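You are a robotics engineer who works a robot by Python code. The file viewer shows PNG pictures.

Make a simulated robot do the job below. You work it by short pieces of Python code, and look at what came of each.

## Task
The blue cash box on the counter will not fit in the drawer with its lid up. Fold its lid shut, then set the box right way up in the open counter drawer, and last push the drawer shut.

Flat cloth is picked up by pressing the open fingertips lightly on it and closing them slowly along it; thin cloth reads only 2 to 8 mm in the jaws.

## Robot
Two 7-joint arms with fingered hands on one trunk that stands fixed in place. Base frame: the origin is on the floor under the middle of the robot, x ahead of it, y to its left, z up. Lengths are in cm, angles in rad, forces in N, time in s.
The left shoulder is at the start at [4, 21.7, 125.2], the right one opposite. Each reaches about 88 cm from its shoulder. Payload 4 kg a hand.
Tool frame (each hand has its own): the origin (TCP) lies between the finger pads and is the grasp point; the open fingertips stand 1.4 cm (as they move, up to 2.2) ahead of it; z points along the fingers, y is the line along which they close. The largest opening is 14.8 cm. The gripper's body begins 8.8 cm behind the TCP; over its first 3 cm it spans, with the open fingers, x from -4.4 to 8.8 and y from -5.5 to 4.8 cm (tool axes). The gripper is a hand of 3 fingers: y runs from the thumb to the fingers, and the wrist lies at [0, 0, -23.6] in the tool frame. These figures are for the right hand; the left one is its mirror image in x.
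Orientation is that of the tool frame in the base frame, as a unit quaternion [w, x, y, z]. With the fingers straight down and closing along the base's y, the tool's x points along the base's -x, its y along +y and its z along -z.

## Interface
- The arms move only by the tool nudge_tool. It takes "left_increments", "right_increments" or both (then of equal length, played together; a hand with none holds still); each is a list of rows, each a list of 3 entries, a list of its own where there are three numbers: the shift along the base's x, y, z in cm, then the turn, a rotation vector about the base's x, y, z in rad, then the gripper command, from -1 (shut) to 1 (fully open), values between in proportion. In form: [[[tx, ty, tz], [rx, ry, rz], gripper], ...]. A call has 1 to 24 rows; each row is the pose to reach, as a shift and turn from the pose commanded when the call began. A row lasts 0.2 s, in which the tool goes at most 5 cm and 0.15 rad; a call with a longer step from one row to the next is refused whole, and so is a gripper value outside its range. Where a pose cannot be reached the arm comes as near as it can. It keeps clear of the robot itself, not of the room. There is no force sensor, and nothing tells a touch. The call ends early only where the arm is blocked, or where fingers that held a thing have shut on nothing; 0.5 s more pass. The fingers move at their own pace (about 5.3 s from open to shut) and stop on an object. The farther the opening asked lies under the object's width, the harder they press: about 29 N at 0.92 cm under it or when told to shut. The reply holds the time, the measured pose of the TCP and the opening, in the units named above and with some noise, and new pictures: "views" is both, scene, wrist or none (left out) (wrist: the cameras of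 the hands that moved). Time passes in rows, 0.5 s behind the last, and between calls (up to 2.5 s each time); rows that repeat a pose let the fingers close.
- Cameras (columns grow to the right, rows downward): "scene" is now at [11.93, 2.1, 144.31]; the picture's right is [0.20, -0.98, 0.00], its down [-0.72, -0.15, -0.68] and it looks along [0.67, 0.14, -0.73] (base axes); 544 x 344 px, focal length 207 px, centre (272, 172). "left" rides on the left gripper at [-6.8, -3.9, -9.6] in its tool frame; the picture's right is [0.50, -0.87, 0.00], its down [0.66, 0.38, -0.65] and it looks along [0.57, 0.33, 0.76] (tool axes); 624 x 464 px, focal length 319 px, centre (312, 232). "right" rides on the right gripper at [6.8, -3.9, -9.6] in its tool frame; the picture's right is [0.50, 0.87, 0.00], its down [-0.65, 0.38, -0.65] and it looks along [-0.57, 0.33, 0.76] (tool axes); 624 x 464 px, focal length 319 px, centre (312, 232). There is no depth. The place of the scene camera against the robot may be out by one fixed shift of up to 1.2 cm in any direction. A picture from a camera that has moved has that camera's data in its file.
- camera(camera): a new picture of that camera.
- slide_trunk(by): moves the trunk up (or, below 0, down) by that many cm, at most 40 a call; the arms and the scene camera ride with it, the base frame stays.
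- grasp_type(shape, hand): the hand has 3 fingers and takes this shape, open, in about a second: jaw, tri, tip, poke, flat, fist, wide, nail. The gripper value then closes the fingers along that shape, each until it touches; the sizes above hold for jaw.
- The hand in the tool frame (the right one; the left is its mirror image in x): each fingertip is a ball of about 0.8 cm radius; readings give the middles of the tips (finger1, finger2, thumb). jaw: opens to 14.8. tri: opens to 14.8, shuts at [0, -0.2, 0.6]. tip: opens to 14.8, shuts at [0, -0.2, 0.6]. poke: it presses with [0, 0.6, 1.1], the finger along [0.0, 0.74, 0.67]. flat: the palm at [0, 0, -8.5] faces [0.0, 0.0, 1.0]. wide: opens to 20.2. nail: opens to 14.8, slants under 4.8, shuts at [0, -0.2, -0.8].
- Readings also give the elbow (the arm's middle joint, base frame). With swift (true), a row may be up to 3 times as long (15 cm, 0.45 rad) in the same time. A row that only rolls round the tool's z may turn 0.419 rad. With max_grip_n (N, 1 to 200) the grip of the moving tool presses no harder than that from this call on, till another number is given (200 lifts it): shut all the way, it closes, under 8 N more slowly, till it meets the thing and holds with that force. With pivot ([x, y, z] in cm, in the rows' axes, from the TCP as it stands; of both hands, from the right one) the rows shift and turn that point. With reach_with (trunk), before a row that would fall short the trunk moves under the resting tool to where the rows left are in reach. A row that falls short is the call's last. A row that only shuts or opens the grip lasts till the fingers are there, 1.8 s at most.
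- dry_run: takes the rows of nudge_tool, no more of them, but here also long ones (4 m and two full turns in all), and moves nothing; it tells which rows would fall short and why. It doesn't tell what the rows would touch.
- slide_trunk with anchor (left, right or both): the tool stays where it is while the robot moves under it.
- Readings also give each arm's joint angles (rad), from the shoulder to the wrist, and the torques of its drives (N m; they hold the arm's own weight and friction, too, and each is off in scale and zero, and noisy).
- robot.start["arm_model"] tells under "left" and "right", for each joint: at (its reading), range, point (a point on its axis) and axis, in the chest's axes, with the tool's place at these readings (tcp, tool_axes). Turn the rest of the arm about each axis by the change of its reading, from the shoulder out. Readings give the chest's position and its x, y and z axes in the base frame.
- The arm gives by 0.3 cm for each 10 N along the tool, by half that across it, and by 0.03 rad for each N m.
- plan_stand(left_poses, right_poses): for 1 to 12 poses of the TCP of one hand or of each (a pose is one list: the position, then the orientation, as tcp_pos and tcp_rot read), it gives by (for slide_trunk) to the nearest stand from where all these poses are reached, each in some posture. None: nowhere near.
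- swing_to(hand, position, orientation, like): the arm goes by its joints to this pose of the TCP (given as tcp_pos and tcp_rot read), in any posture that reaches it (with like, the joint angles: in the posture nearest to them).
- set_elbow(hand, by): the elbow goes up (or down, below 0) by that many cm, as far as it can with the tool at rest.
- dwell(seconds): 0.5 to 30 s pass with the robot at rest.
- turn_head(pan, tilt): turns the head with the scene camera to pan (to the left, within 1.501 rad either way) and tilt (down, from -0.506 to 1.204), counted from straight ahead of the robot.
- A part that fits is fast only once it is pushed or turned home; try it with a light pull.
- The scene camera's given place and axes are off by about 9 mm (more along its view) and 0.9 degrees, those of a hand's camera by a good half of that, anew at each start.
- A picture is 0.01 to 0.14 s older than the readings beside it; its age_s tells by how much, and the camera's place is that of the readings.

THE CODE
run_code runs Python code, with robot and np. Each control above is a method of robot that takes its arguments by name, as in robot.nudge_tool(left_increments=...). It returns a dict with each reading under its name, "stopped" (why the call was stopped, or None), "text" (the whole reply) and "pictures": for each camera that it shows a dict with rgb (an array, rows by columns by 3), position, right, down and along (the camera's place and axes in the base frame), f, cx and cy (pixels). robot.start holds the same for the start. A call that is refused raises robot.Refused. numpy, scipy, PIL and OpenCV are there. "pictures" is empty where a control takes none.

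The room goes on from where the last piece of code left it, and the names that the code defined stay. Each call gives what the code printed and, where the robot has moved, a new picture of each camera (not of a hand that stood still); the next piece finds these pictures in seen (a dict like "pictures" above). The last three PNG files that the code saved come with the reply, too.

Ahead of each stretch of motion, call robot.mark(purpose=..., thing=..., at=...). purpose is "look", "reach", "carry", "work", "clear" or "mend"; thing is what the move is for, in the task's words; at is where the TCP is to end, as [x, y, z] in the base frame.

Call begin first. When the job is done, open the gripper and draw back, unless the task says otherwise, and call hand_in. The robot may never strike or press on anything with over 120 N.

Request:
begin()

```text
The code runs in /workdir/runs/start0.
clock: 0.0
left_tcp_pos: [31.9, 32.0, 134.51]
left_tcp_rot: [0.0, -0.001, 1.0, -0.001]
left_gripper_width: 14.78
left_shape: jaw
left_fingertips: [[-7.12, 4.06, 0.6], [7.14, 4.06, 0.59], [-0.01, -8.1, 0.66]]
left_joint angles: [-0.054, 2.37, 0.576, 1.84, -1.384, 2.098, -1.681]
left_joint torques: [5.25, 9.38, 5.14, -3.81, -0.02, 0.1, -0.09]
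left_elbow: [7.92, 45.87, 152.65]
right_tcp_pos: [31.28, -1.69, 129.26]
right_tcp_rot: [-0.003, 0.001, 1.0, 0.0]
right_gripper_width: 14.78
right_shape: jaw
right_fingertips: [[7.16, 4.16, 0.57], [-7.08, 4.1, 0.61], [0.02, -8.22, 0.57]]
right_joint angles: [2.115, 0.26, -1.236, 1.874, -1.735, 2.279, 2.534]
right_joint torques: [13.99, 1.7, 6.54, -3.34, 0.18, -0.06, 0.29]
right_elbow: [34.36, -28.39, 144.45]
trunk travel left (down, up): [-42.1, 8.4]
chest position: [0.44, 0.04, 125.07]
chest axes: [[1.0, -0.0002, -0.0033], [0.0002, 1.0, -0.0012], [0.0033, 0.0012, 1.0]]
head pan, tilt: [0.201, 0.82]
at 0 s; pictures: scene, right, left
```

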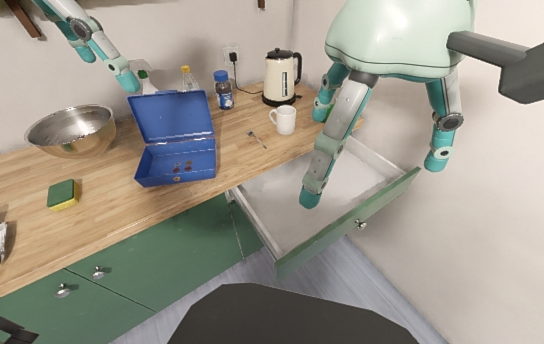

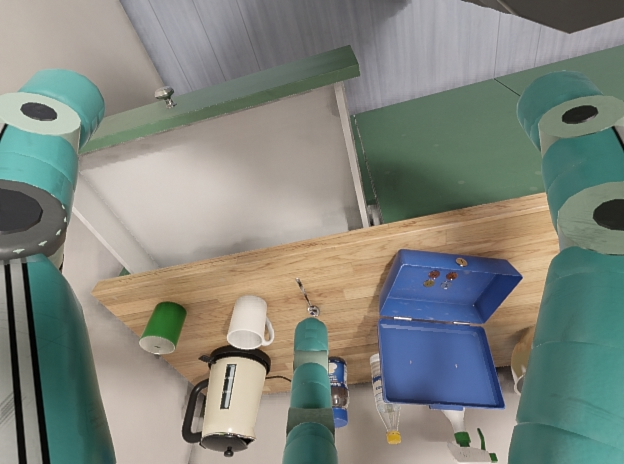

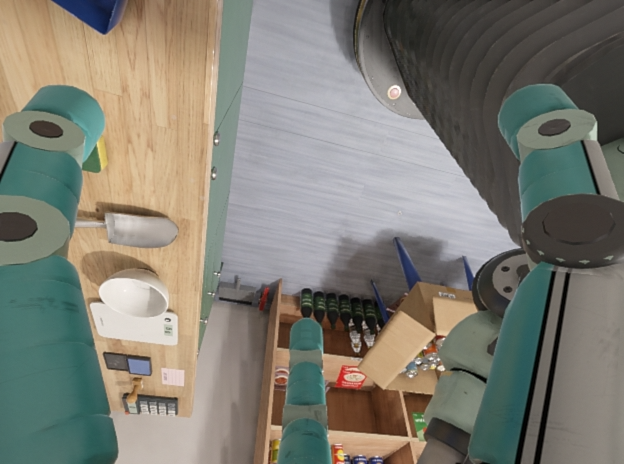

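```python
import numpy as np, cv2
from PIL import Image
s=robot.start
print(s.keys())
for k,p in s['pictures'].items():
    print(k,{a:(b if a!='rgb' else b.shape) for a,b in p.items()})
print(s['arm_model'])
def save(p,name,crop=None,sc=3):
    im=p['rgb']
    if crop: 
        x0,y0,x1,y1=crop; im=im[y0:y1,x0:x1]
    else: x0=y0=0
    im=cv2.resize(np.ascontiguousarray(im),None,fx=sc,fy=sc,interpolation=cv2.INTER_CUBIC)
    Image.fromarray(im).save(name)
P0=s['pictures']
save(P0['scene'],'a.png',None,3)
save(P0['right'],'b.png',None,2.5)
```

```text
dict_keys(['stopped', 'text', 'clock', 'left_tcp_pos', 'left_tcp_rot', 'left_gripper_width', 'left_shape', 'left_fingertips', 'left_joint angles', 'left_joint torques', 'left_elbow', 'right_tcp_pos', 'right_tcp_rot', 'right_gripper_width', 'right_shape', 'right_fingertips', 'right_joint angles', 'right_joint torques', 'right_elbow', 'trunk travel left (down, up)', 'chest position', 'chest axes', 'head pan, tilt', 'pictures', 'arm_model'])
scene {'position': array([ 11.93,   2.1 , 144.31]), 'right': array([ 1.995e-01, -9.799e-01,  5.000e-04]), 'down': array([-0.7188, -0.1468, -0.6795]), 'along': array([ 0.6659,  0.1352, -0.7336]), 'f': 207.4, 'cx': 272.0, 'cy': 172.0, 'age_s': 0.02, 'rgb': (344, 544, 3)}
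right {'position': array([ 24.53,  -5.72, 139.  ]), 'right': array([-4.972e-01,  8.676e-01,  4.000e-04]), 'down': array([0.6577, 0.3766, 0.6524]), 'along': array([ 0.5659,  0.3247, -0.7579]), 'f': 319.4, 'cx': 312.0, 'cy': 232.0, 'age_s': 0.046, 'rgb': (464, 624, 3)}
left {'position': array([ 38.84,  28.33, 144.04]), 'right': array([-0.4988, -0.8667,  0.0031]), 'down': array([-0.656 ,  0.3799,  0.6523]), 'along': array([-0.5665,  0.3233, -0.7581]), 'f': 319.4, 'cx': 312.0, 'cy': 232.0, 'age_s': 0.017, 'rgb': (464, 624, 3)}
{'left': {'at': [-0.05445, 2.37103, 0.57648, 1.84028, -1.38352, 2.09823, -1.68145], 'range': [[-1.15192, 2.96706], [-0.40143, 2.56563], [-2.56563, 2.56563], [0.03491, 2.51327], [-2.86234, 2.86234], [-2.86234, 2.86234], [-3.00197, 3.00197]], 'point': [[3.59, 14.49, 0.11], [3.59, 21.5, 0.12], [4.0, 29.13, 7.98], [7.51, 45.73, 27.33], [15.55, 42.44, 30.86], [30.97, 31.81, 33.36], [31.01, 31.81, 27.86]], 'axis': [[0.0, -1.0, -0.0012], [0.9987, 0.0001, -0.0511], [-0.0367, -0.6957, -0.7174], [0.5145, 0.6023, -0.6104], [-0.816, 0.5626, -0.1327], [-0.101, 0.8603, 0.4997], [-0.0069, -0.0002, 1.0]], 'slides': [False, False, False, False, False, False, False], 'tcp': [31.13, 31.81, 9.8], 'tool_axes': [[-1.0, -0.0023, -0.0069], [-0.0024, 1.0, 0.0002], [0.0069, 0.0002, -1.0]]}, 'right': {'at': [2.11447, 0.26005, -1.23657, 1.87431, -1.73468, 2.27923, 2.53387], 'range': [[-1.15192, 2.96706], [-0.40143, 2.56563], [-2.56563, 2.56563], [0.03491, 2.51327], [-2.86234, 2.86234], [-2.86234, 2.86234], [-3.00197, 3.00197]], 'point': [[3.59, -14.79, 0.08], [3.59, -21.81, 0.07], [12.64, -24.63, 5.57], [33.85, -28.48, 19.64], [34.37, -19.98, 23.57], [30.38, -2.07, 28.08], [30.4, -2.06, 22.58]], 'axis': [[0.0, -1.0, -0.0012], [0.5201, 0.001, -0.8541], [0.8254, -0.2577, 0.5023], [-0.5633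, -0.318, 0.7626], [-0.2115, 0.9477, 0.2389], [-0.7085, 0.4961, -0.5019], [0.0038, 0.0021, -1.0]], 'slides': [False, False, False, False, False, False, False], 'tcp': [30.47, -2.02, 4.51], 'tool_axes': [[-1.0, 0.0008, -0.0038], [0.0008, 1.0, 0.0021], [0.0038, 0.0021, -1.0]]}}
at 0 s; pictures: a.png, b.png
```

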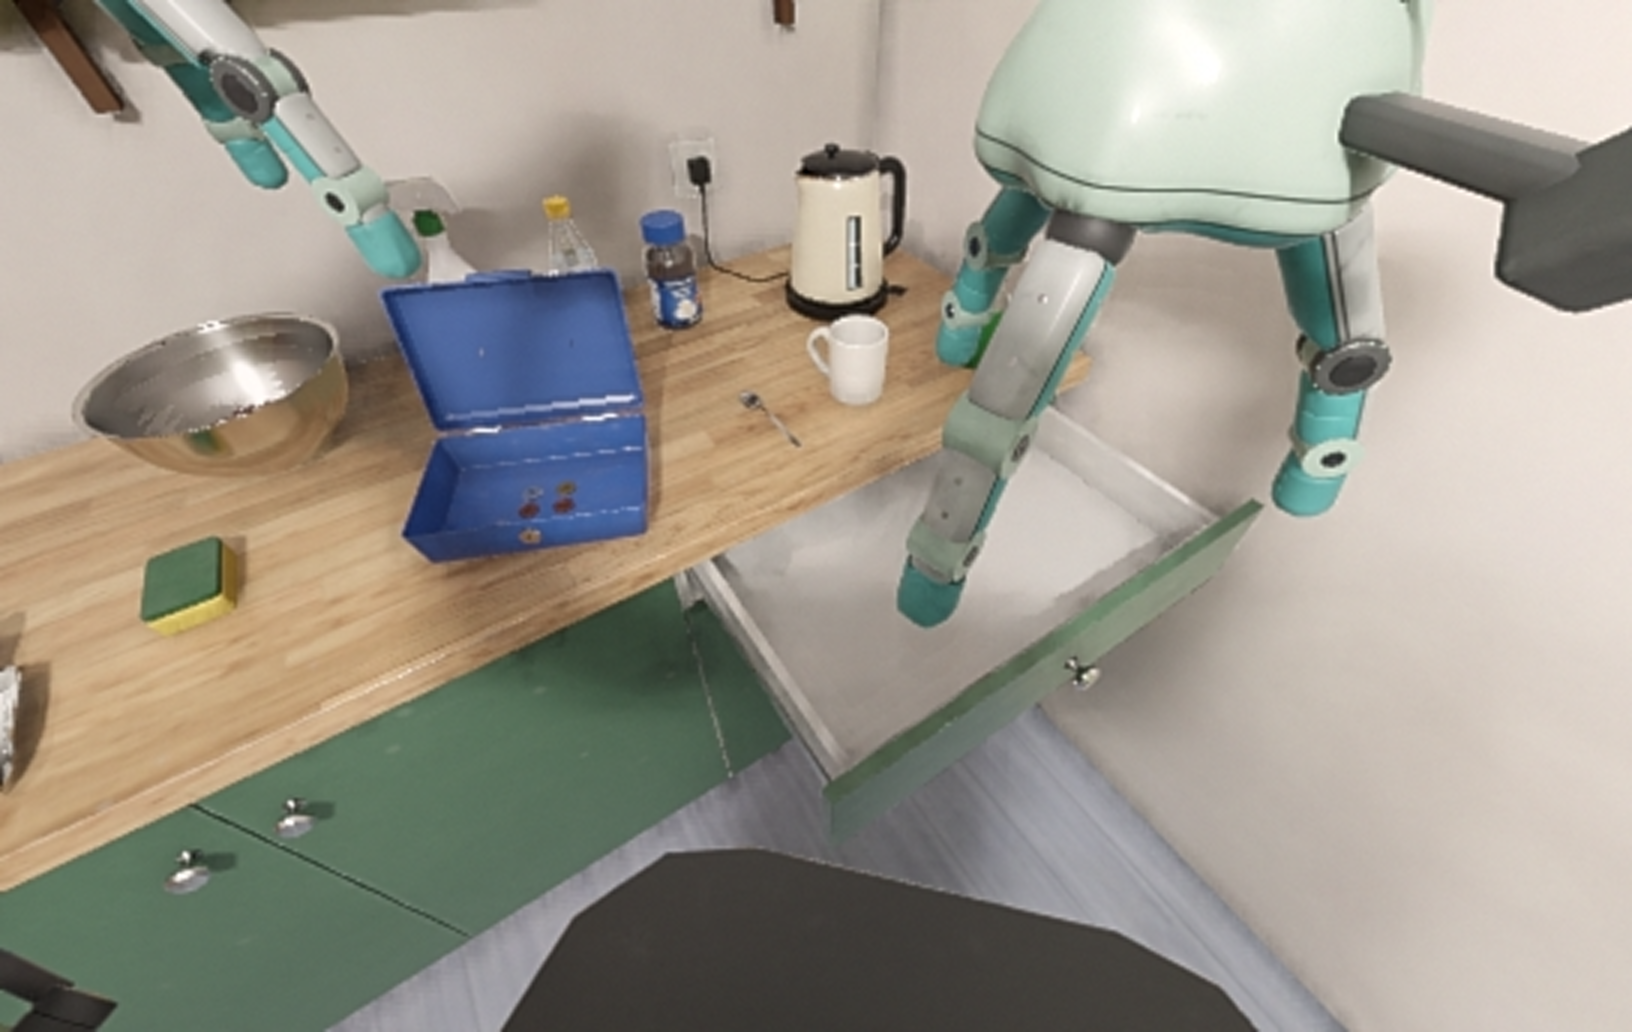

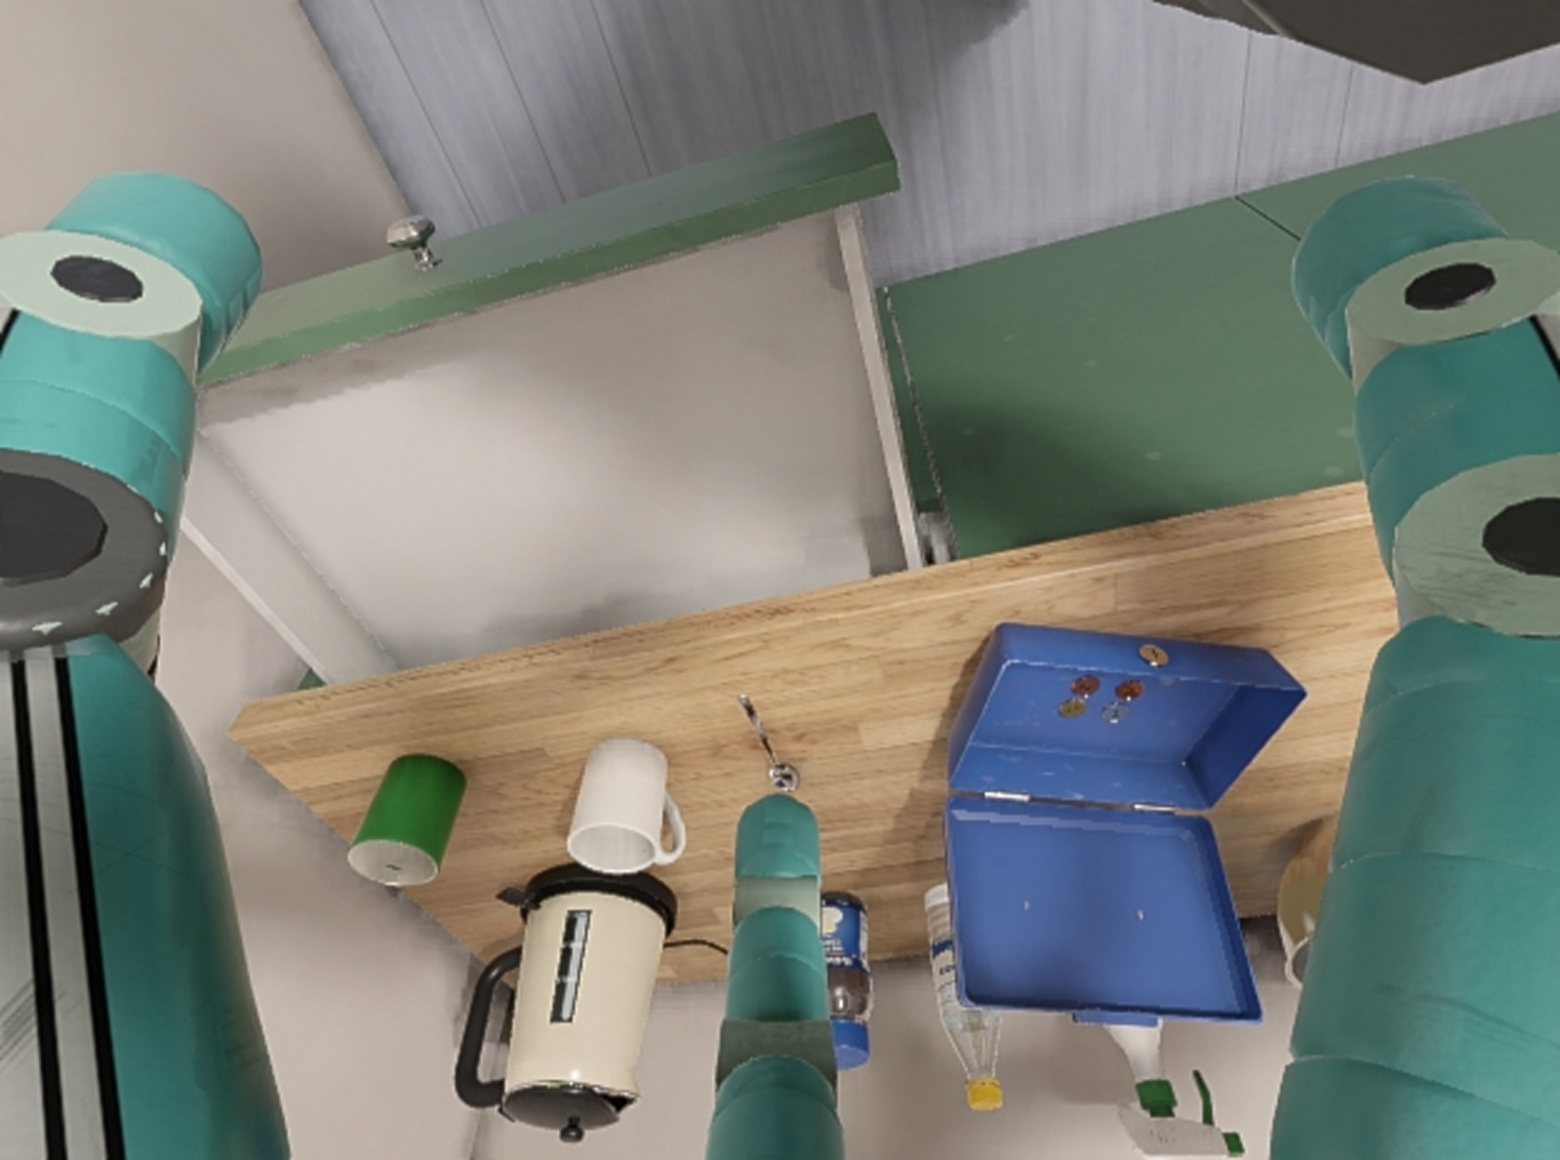

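```python
def savegrid(p,name,crop,sc=8,step=10):
    x0,y0,x1,y1=crop
    im=cv2.resize(np.ascontiguousarray(p['rgb'][y0:y1,x0:x1]),None,fx=sc,fy=sc,interpolation=cv2.INTER_CUBIC)
    for x in range((x0//step+1)*step,x1,step):
        X=int((x-x0+0.5)*sc); cv2.line(im,(X,0),(X,12),(255,255,0),1); cv2.putText(im,str(x),(X-12,24),0,0.4,(255,255,0),1)
    for y in range((y0//step+1)*step,y1,step):
        Y=int((y-y0+0.5)*sc); cv2.line(im,(0,Y),(12,Y),(255,255,0),1); cv2.putText(im,str(y),(14,Y+4),0,0.4,(255,255,0),1)
    Image.fromarray(im).save(name)
savegrid(P0['scene'],'a.png',(115,70,235,200),10)
savegrid(P0['right'],'b.png',(365,235,535,425),7)
savegrid(P0['left'],'c.png',(30,0,260,150),5)
```

```text
at 0 s; pictures: a.png, b.png, c.png
```

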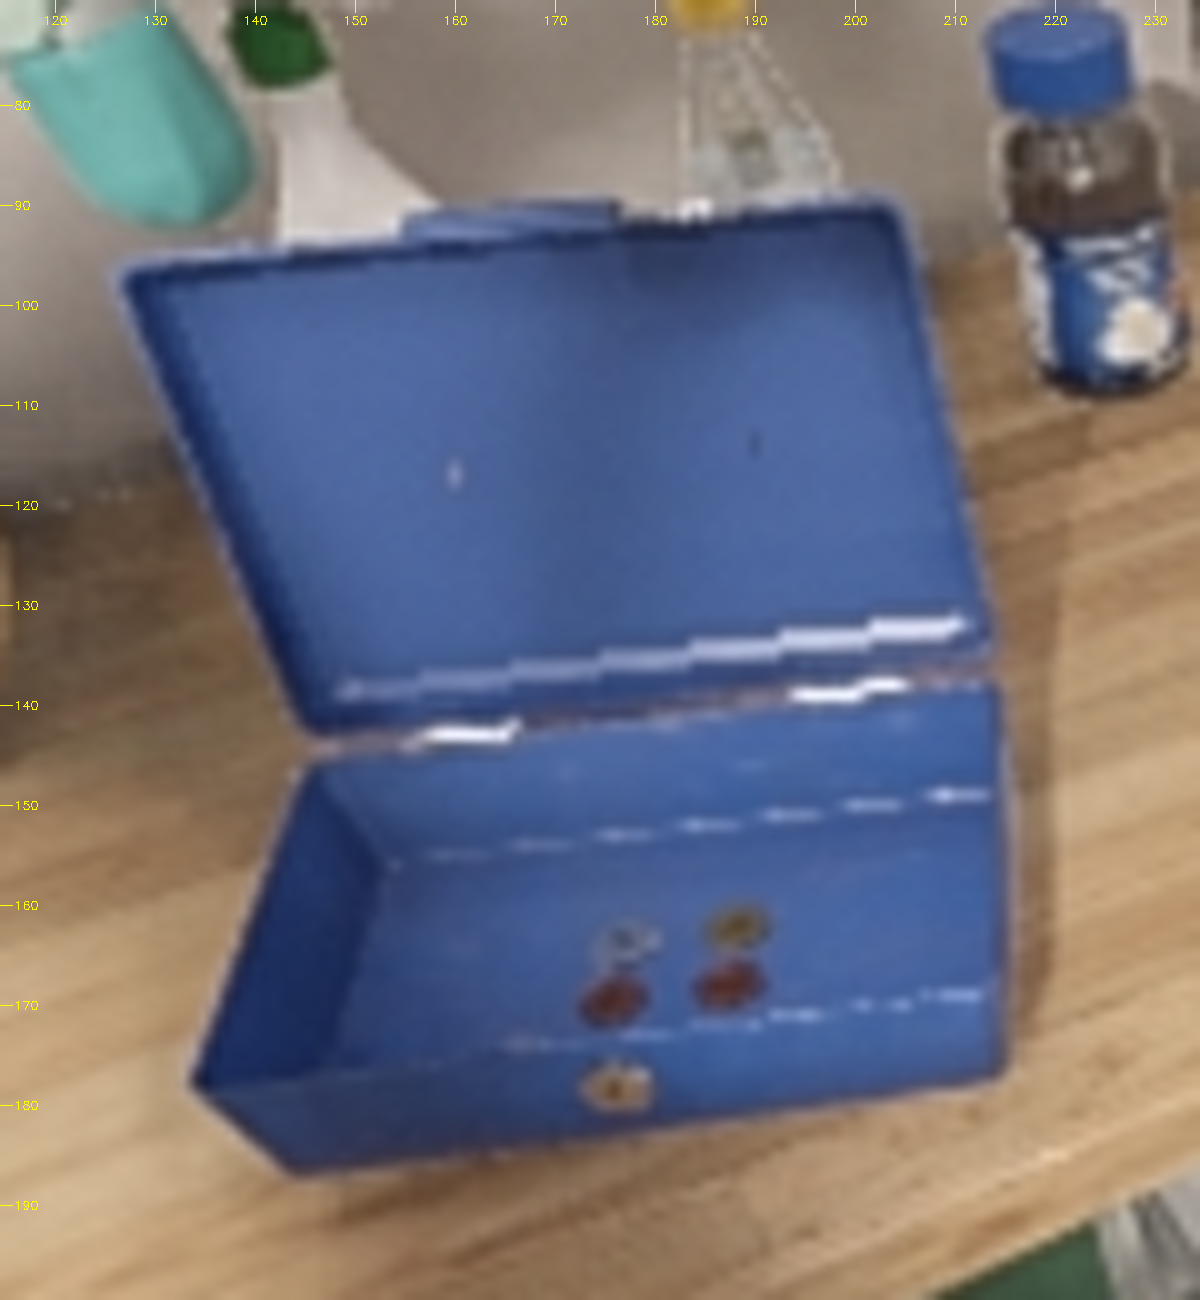

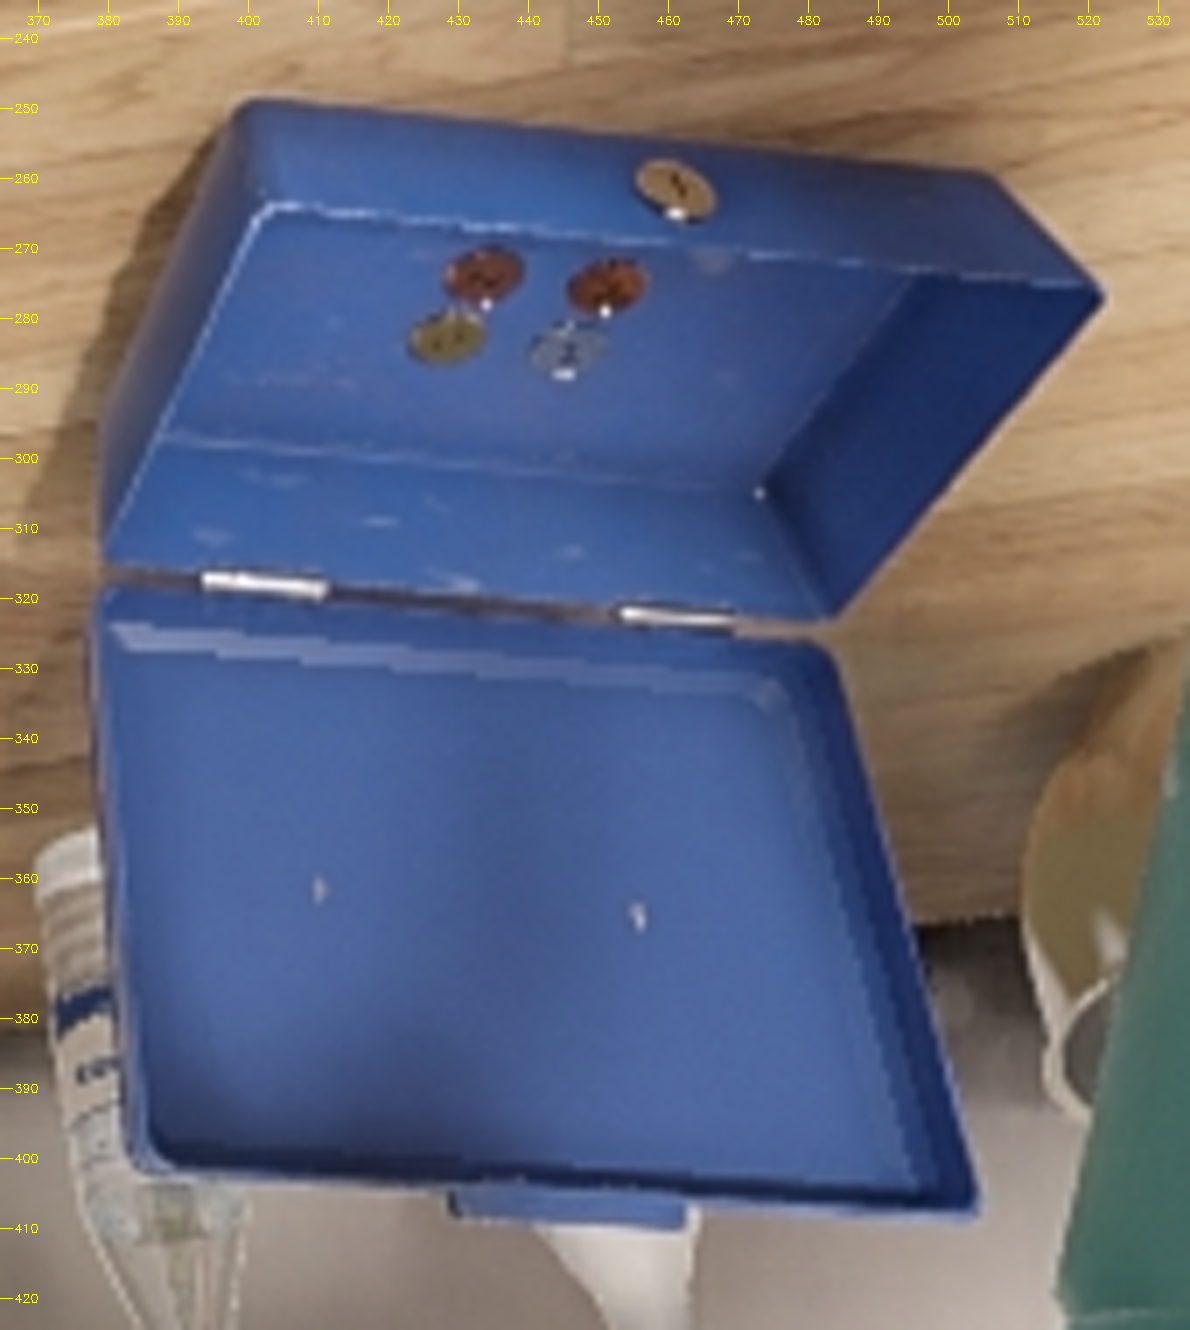

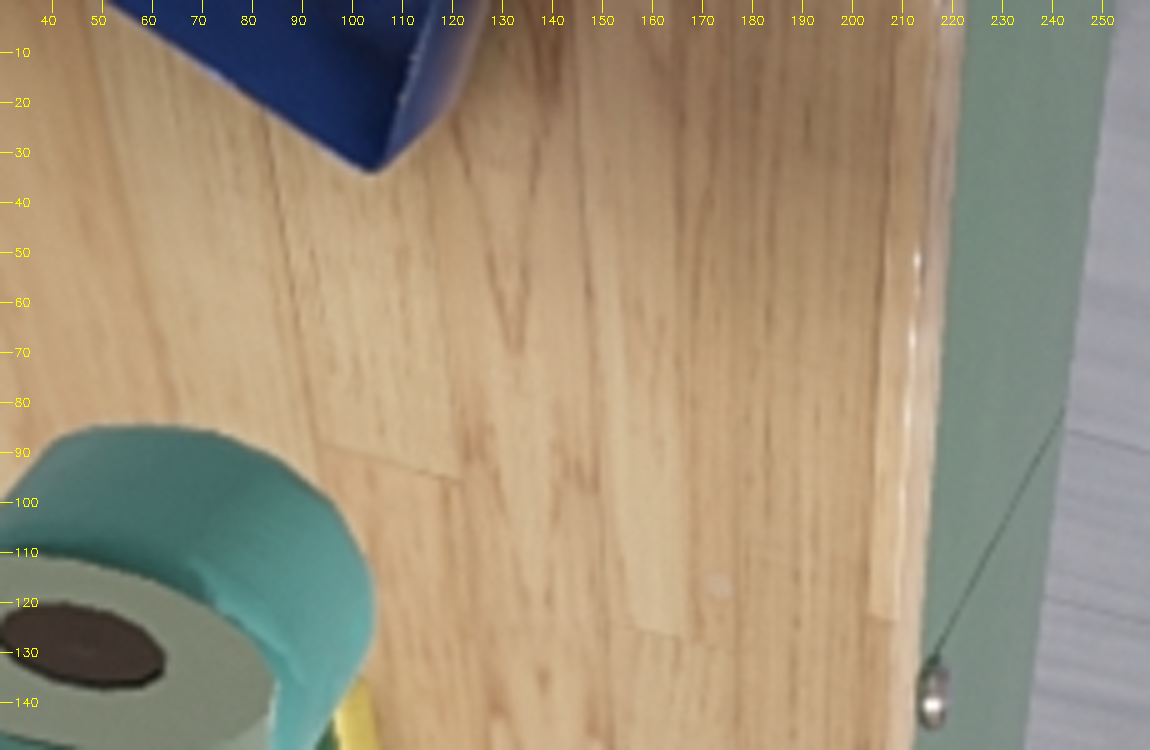

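```python
def ray(p,u,v):
    d=np.array(p['along'])+np.array(p['right'])*(u-p['cx'])/p['f']+np.array(p['down'])*(v-p['cy'])/p['f']
    return np.array(p['position'],float),d/np.linalg.norm(d)
def tri(obs):
    A=np.zeros((3,3));b=np.zeros(3);R=[]
    for p,u,v in obs:
        o,d=ray(p,u,v);M=np.eye(3)-np.outer(d,d);A+=M;b+=M@o;R.append((o,M))
    X=np.linalg.solve(A,b)
    return X,[round(float(np.linalg.norm(M@(X-o))),2) for o,M in R]
def onz(p,u,v,z):
    o,d=ray(p,u,v);return o+d*(z-o[2])/d[2]
def proj(p,X):
    d=np.array(X,float)-p['position'];z=d@np.array(p['along'])
    return np.array([p['cx']+p['f']*(d@np.array(p['right']))/z,p['cy']+p['f']*(d@np.array(p['down']))/z])
np.set_printoptions(precision=2,suppress=True,linewidth=150)
S=lambda X,Y:(115+X/10,70+Y/10)
Rr=lambda X,Y:(365+X/7,235+Y/7)
S3=lambda X,Y:(X/3,Y/3)
R2=lambda X,Y:(X/2.5,Y/2.5)
pts={'rimFL':(S(190,1084),Rr(1106,294),(30+372/5,176/5)),
'rimFR':(S(1003,992),Rr(270,205)),
'rimBL':(S(308,762),Rr(835,620)),
'rimBR':(S(1000,682),Rr(102,560)),
'botFL':(S(290,1178),Rr(990,172)),
'botFR':(S(1005,1078),Rr(240,97)),
'lidTL':(S(112,268),Rr(982,1220)),
'lidTR':(S(902,195),Rr(138,1172)),
'lock':(S(617,1088),Rr(676,190)),
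'coin1':(S(614,1003),Rr(608,286)),
'coin2':(S(729,985),Rr(484,276)),
'coin3':(S(737,928),Rr(447,338)),
'coin4':(S(625,942),Rr(567,350)),
'hingeL':(S(467,735),Rr(678,616)),
'hingeR':(S(848,690),Rr(265,584)),
'rivL':(S(455,472),Rr(638,914)),
'rivR':(S(755,442),Rr(320,888)),
'tabL':(S(404,215),Rr(686,1230)),
'tabR':(S(618,202),Rr(452,1218)),
'knob':(S3(1085,677),R2(411,232)),
'frontTL':(S3(828,790),R2(898,170)),
'yellowcap':(S3(557,207),R2(983,1093)),
'greencap':(S3(428,222),R2(1155,1097)),
'kettleknob':(S3(831,150),R2(571,1132)),
'spoon':(S3(750,400),R2(784,776)),
'spoonend':(S3(799,444),R2(743,697)),
}
for k,v in pts.items():
    obs=[(P0['scene'],*v[0]),(P0['right'],*v[1])]
    print(k,*tri(obs))
    if len(v)>2: print('  3:',*tri(obs+[(P0['left'],*v[2])]), tri([obs[1],(P0['left'],*v[2])]))
```

```text
rimFL [43.19 49.39 99.59] [0.89, 0.89]
  3: [45.7  54.95 95.39] [1.49, 0.93, 0.62] (array([45.53, 54.98, 96.53]), [0.07, 0.07])
rimFR [ 50.39  27.06 100.88] [0.99, 0.99]
rimBL [ 56.3   54.05 100.24] [0.99, 0.99]
rimBR [ 64.1   32.62 100.89] [0.94, 0.94]
botFL [43.83 49.11 94.64] [0.98, 0.98]
botFR [51.78 28.82 95.01] [0.94, 0.94]
lidTL [ 60.9   56.2  115.06] [0.94, 0.94]
lidTR [ 68.76  34.46 115.54] [0.81, 0.81]
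lock [46.96 38.69 97.73] [0.96, 0.96]
coin1 [51.85 42.22 95.68] [1.0, 1.0]
coin2 [53.39 38.97 95.6 ] [0.97, 0.97]
coin3 [55.91 39.93 95.62] [0.97, 0.97]
coin4 [54.46 43.23 95.73] [0.99, 0.99]
hingeL [ 57.94  48.94 100.87] [0.96, 0.96]
hingeR [ 63.04  37.8  100.56] [0.94, 0.94]
rivL [ 63.23  49.74 107.43] [0.9, 0.9]
rivR [ 66.4   40.65 107.65] [0.81, 0.81]
tabL [ 63.88  48.09 115.94] [0.83, 0.83]
tabR [ 66.31  42.49 115.82] [0.91, 0.91]
knob [ 51.54 -19.57  82.04] [1.06, 1.06]
frontTL [30.94  5.31 90.28] [0.71, 0.71]
yellowcap [ 84.12  49.11 114.73] [0.8, 0.8]
greencap [ 75.56  60.55 115.47] [0.88, 0.88]
kettleknob [ 98.47  17.54 118.59] [0.69, 0.69]
spoon [74.39 23.44 96.74] [0.89, 0.89]
spoonend [67.29 15.51 96.59] [0.81, 0.81]
at 0 s; pictures: none, as the robot has not moved
```

```python
savegrid(P0['scene'],'a.png',(0,165,180,335),7)
savegrid(P0['left'],'b.png',(60,60,260,260),6)
savegrid(P0['scene'],'c.png',(210,110,440,300),6)
```

```text
at 0 s; pictures: a.png, b.png, c.png
```

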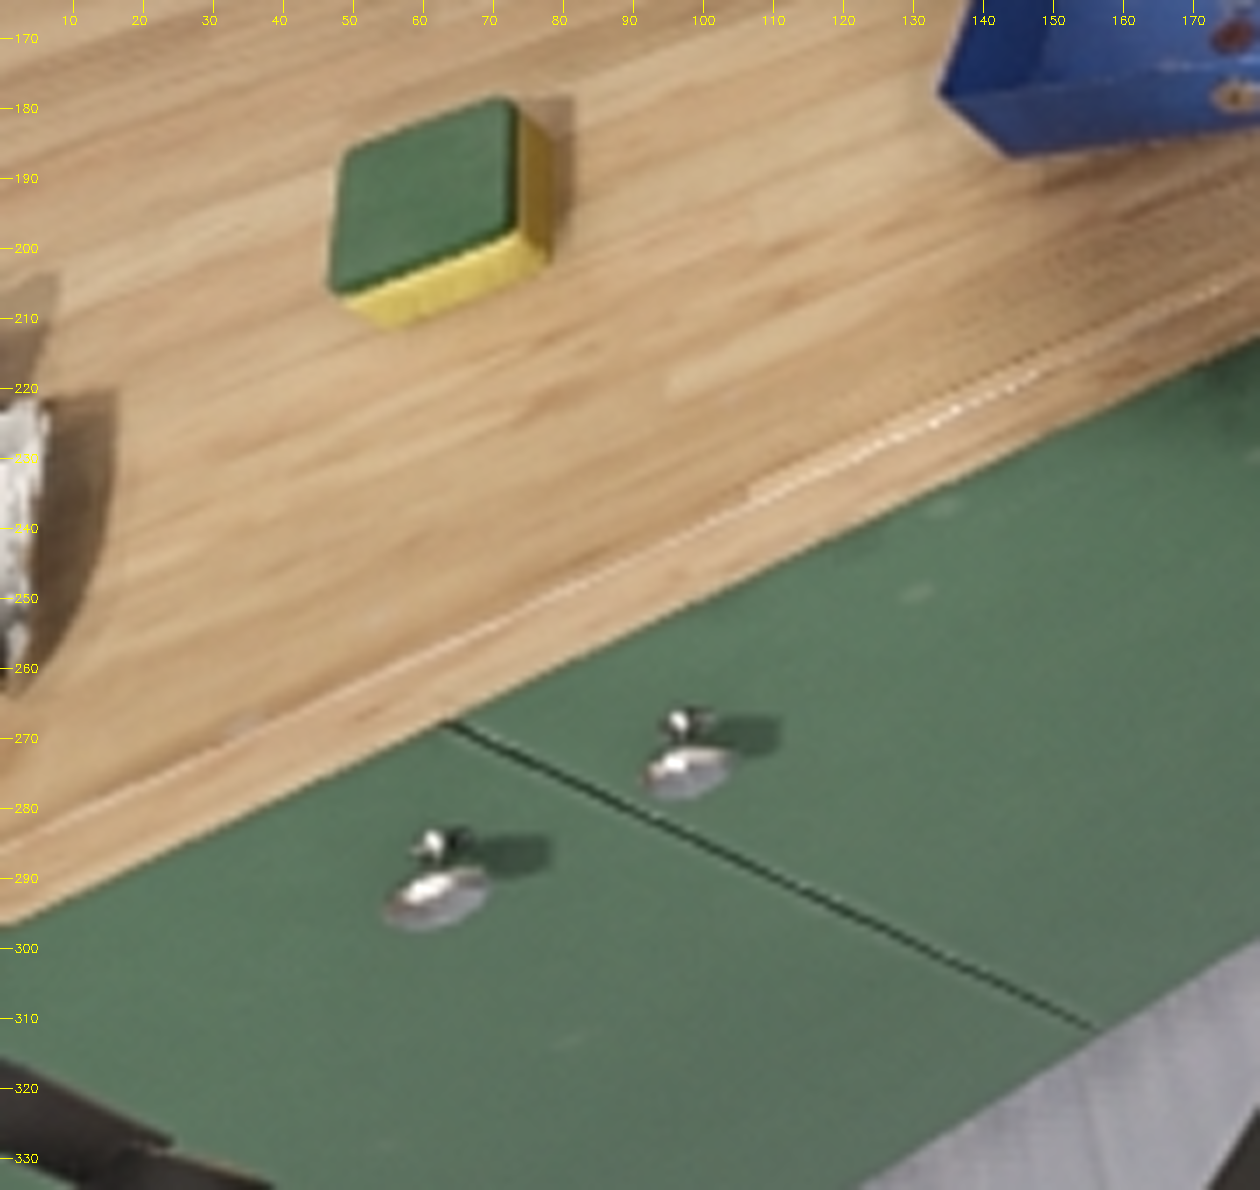

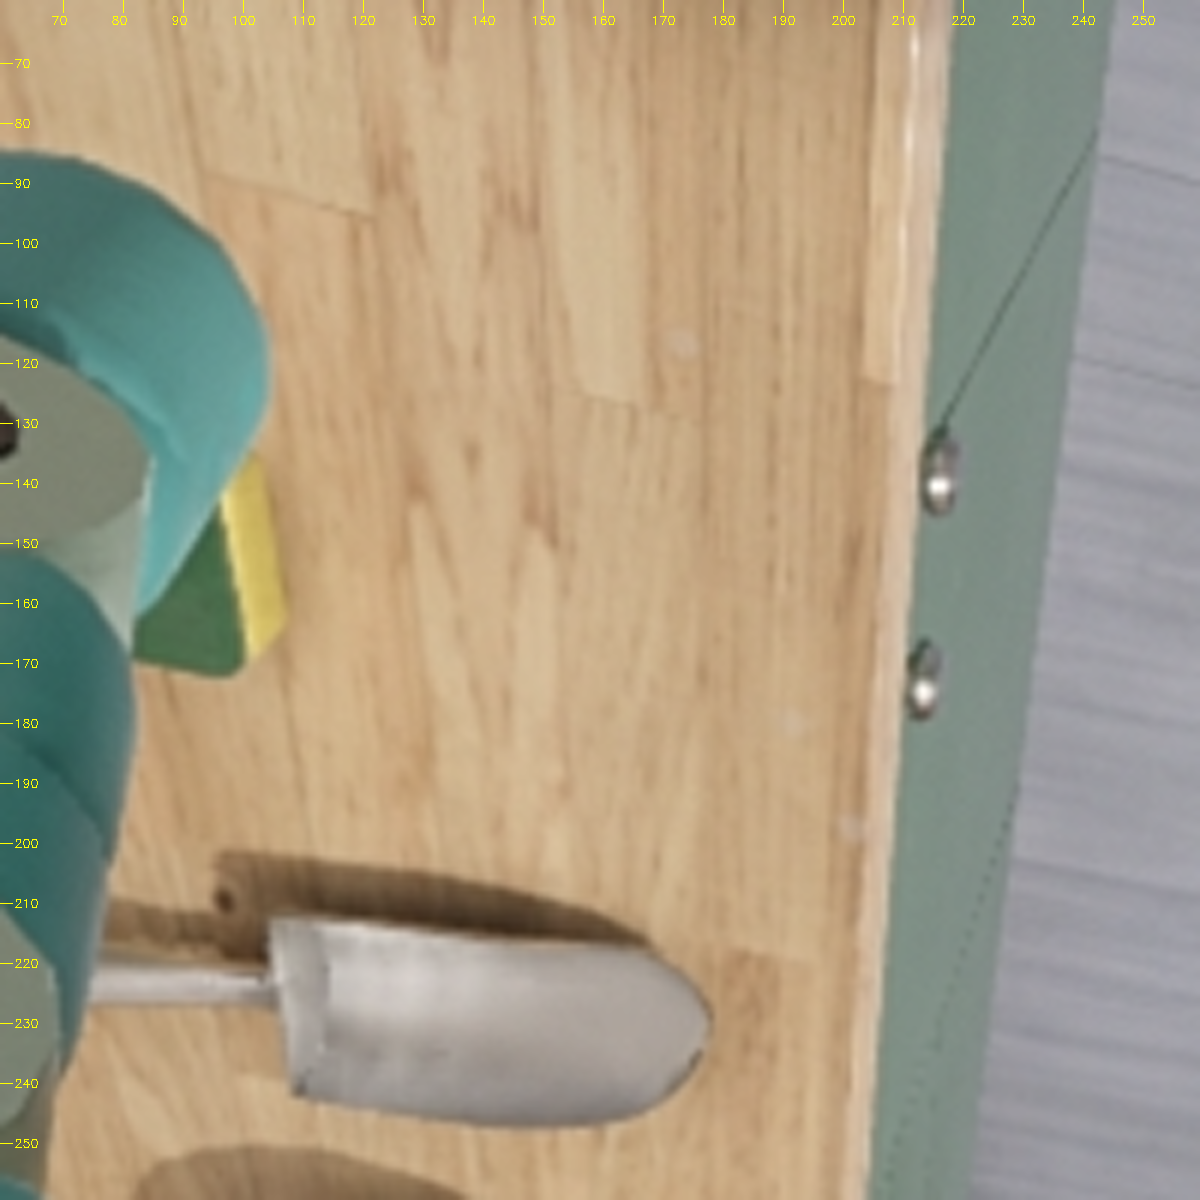

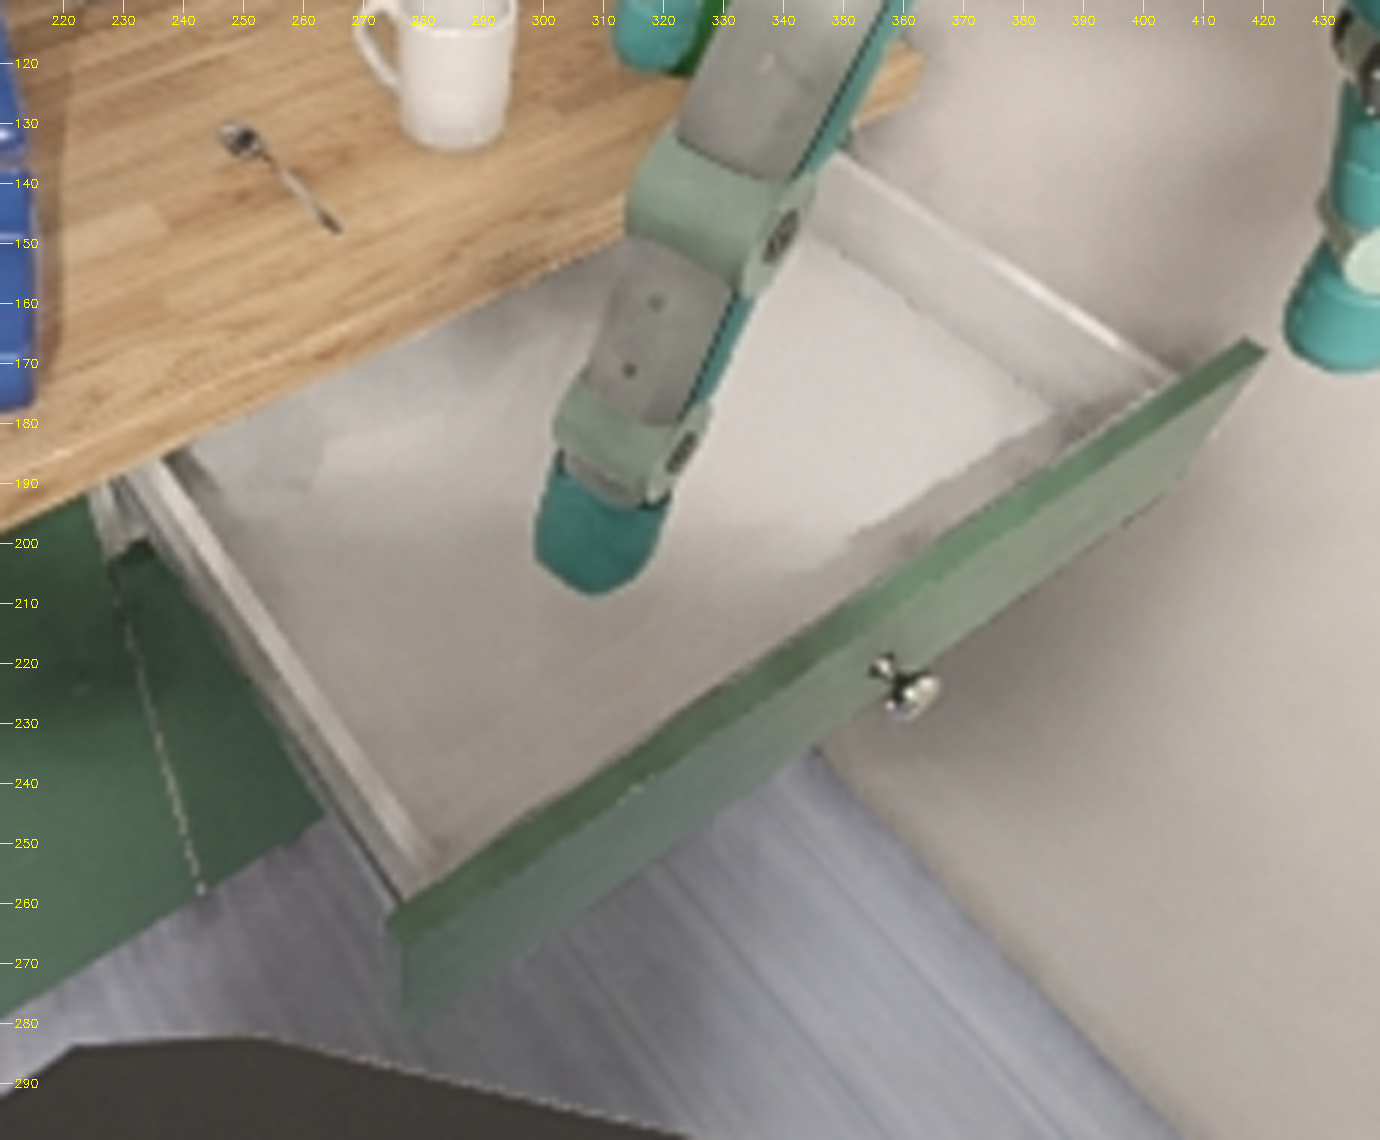

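```python
savegrid(P0['right'],'d.png',(60,30,260,320),5)
savegrid(P0['right'],'e.png',(290,25,540,245),5)
```

```text
at 0 s; pictures: d.png, e.png
```

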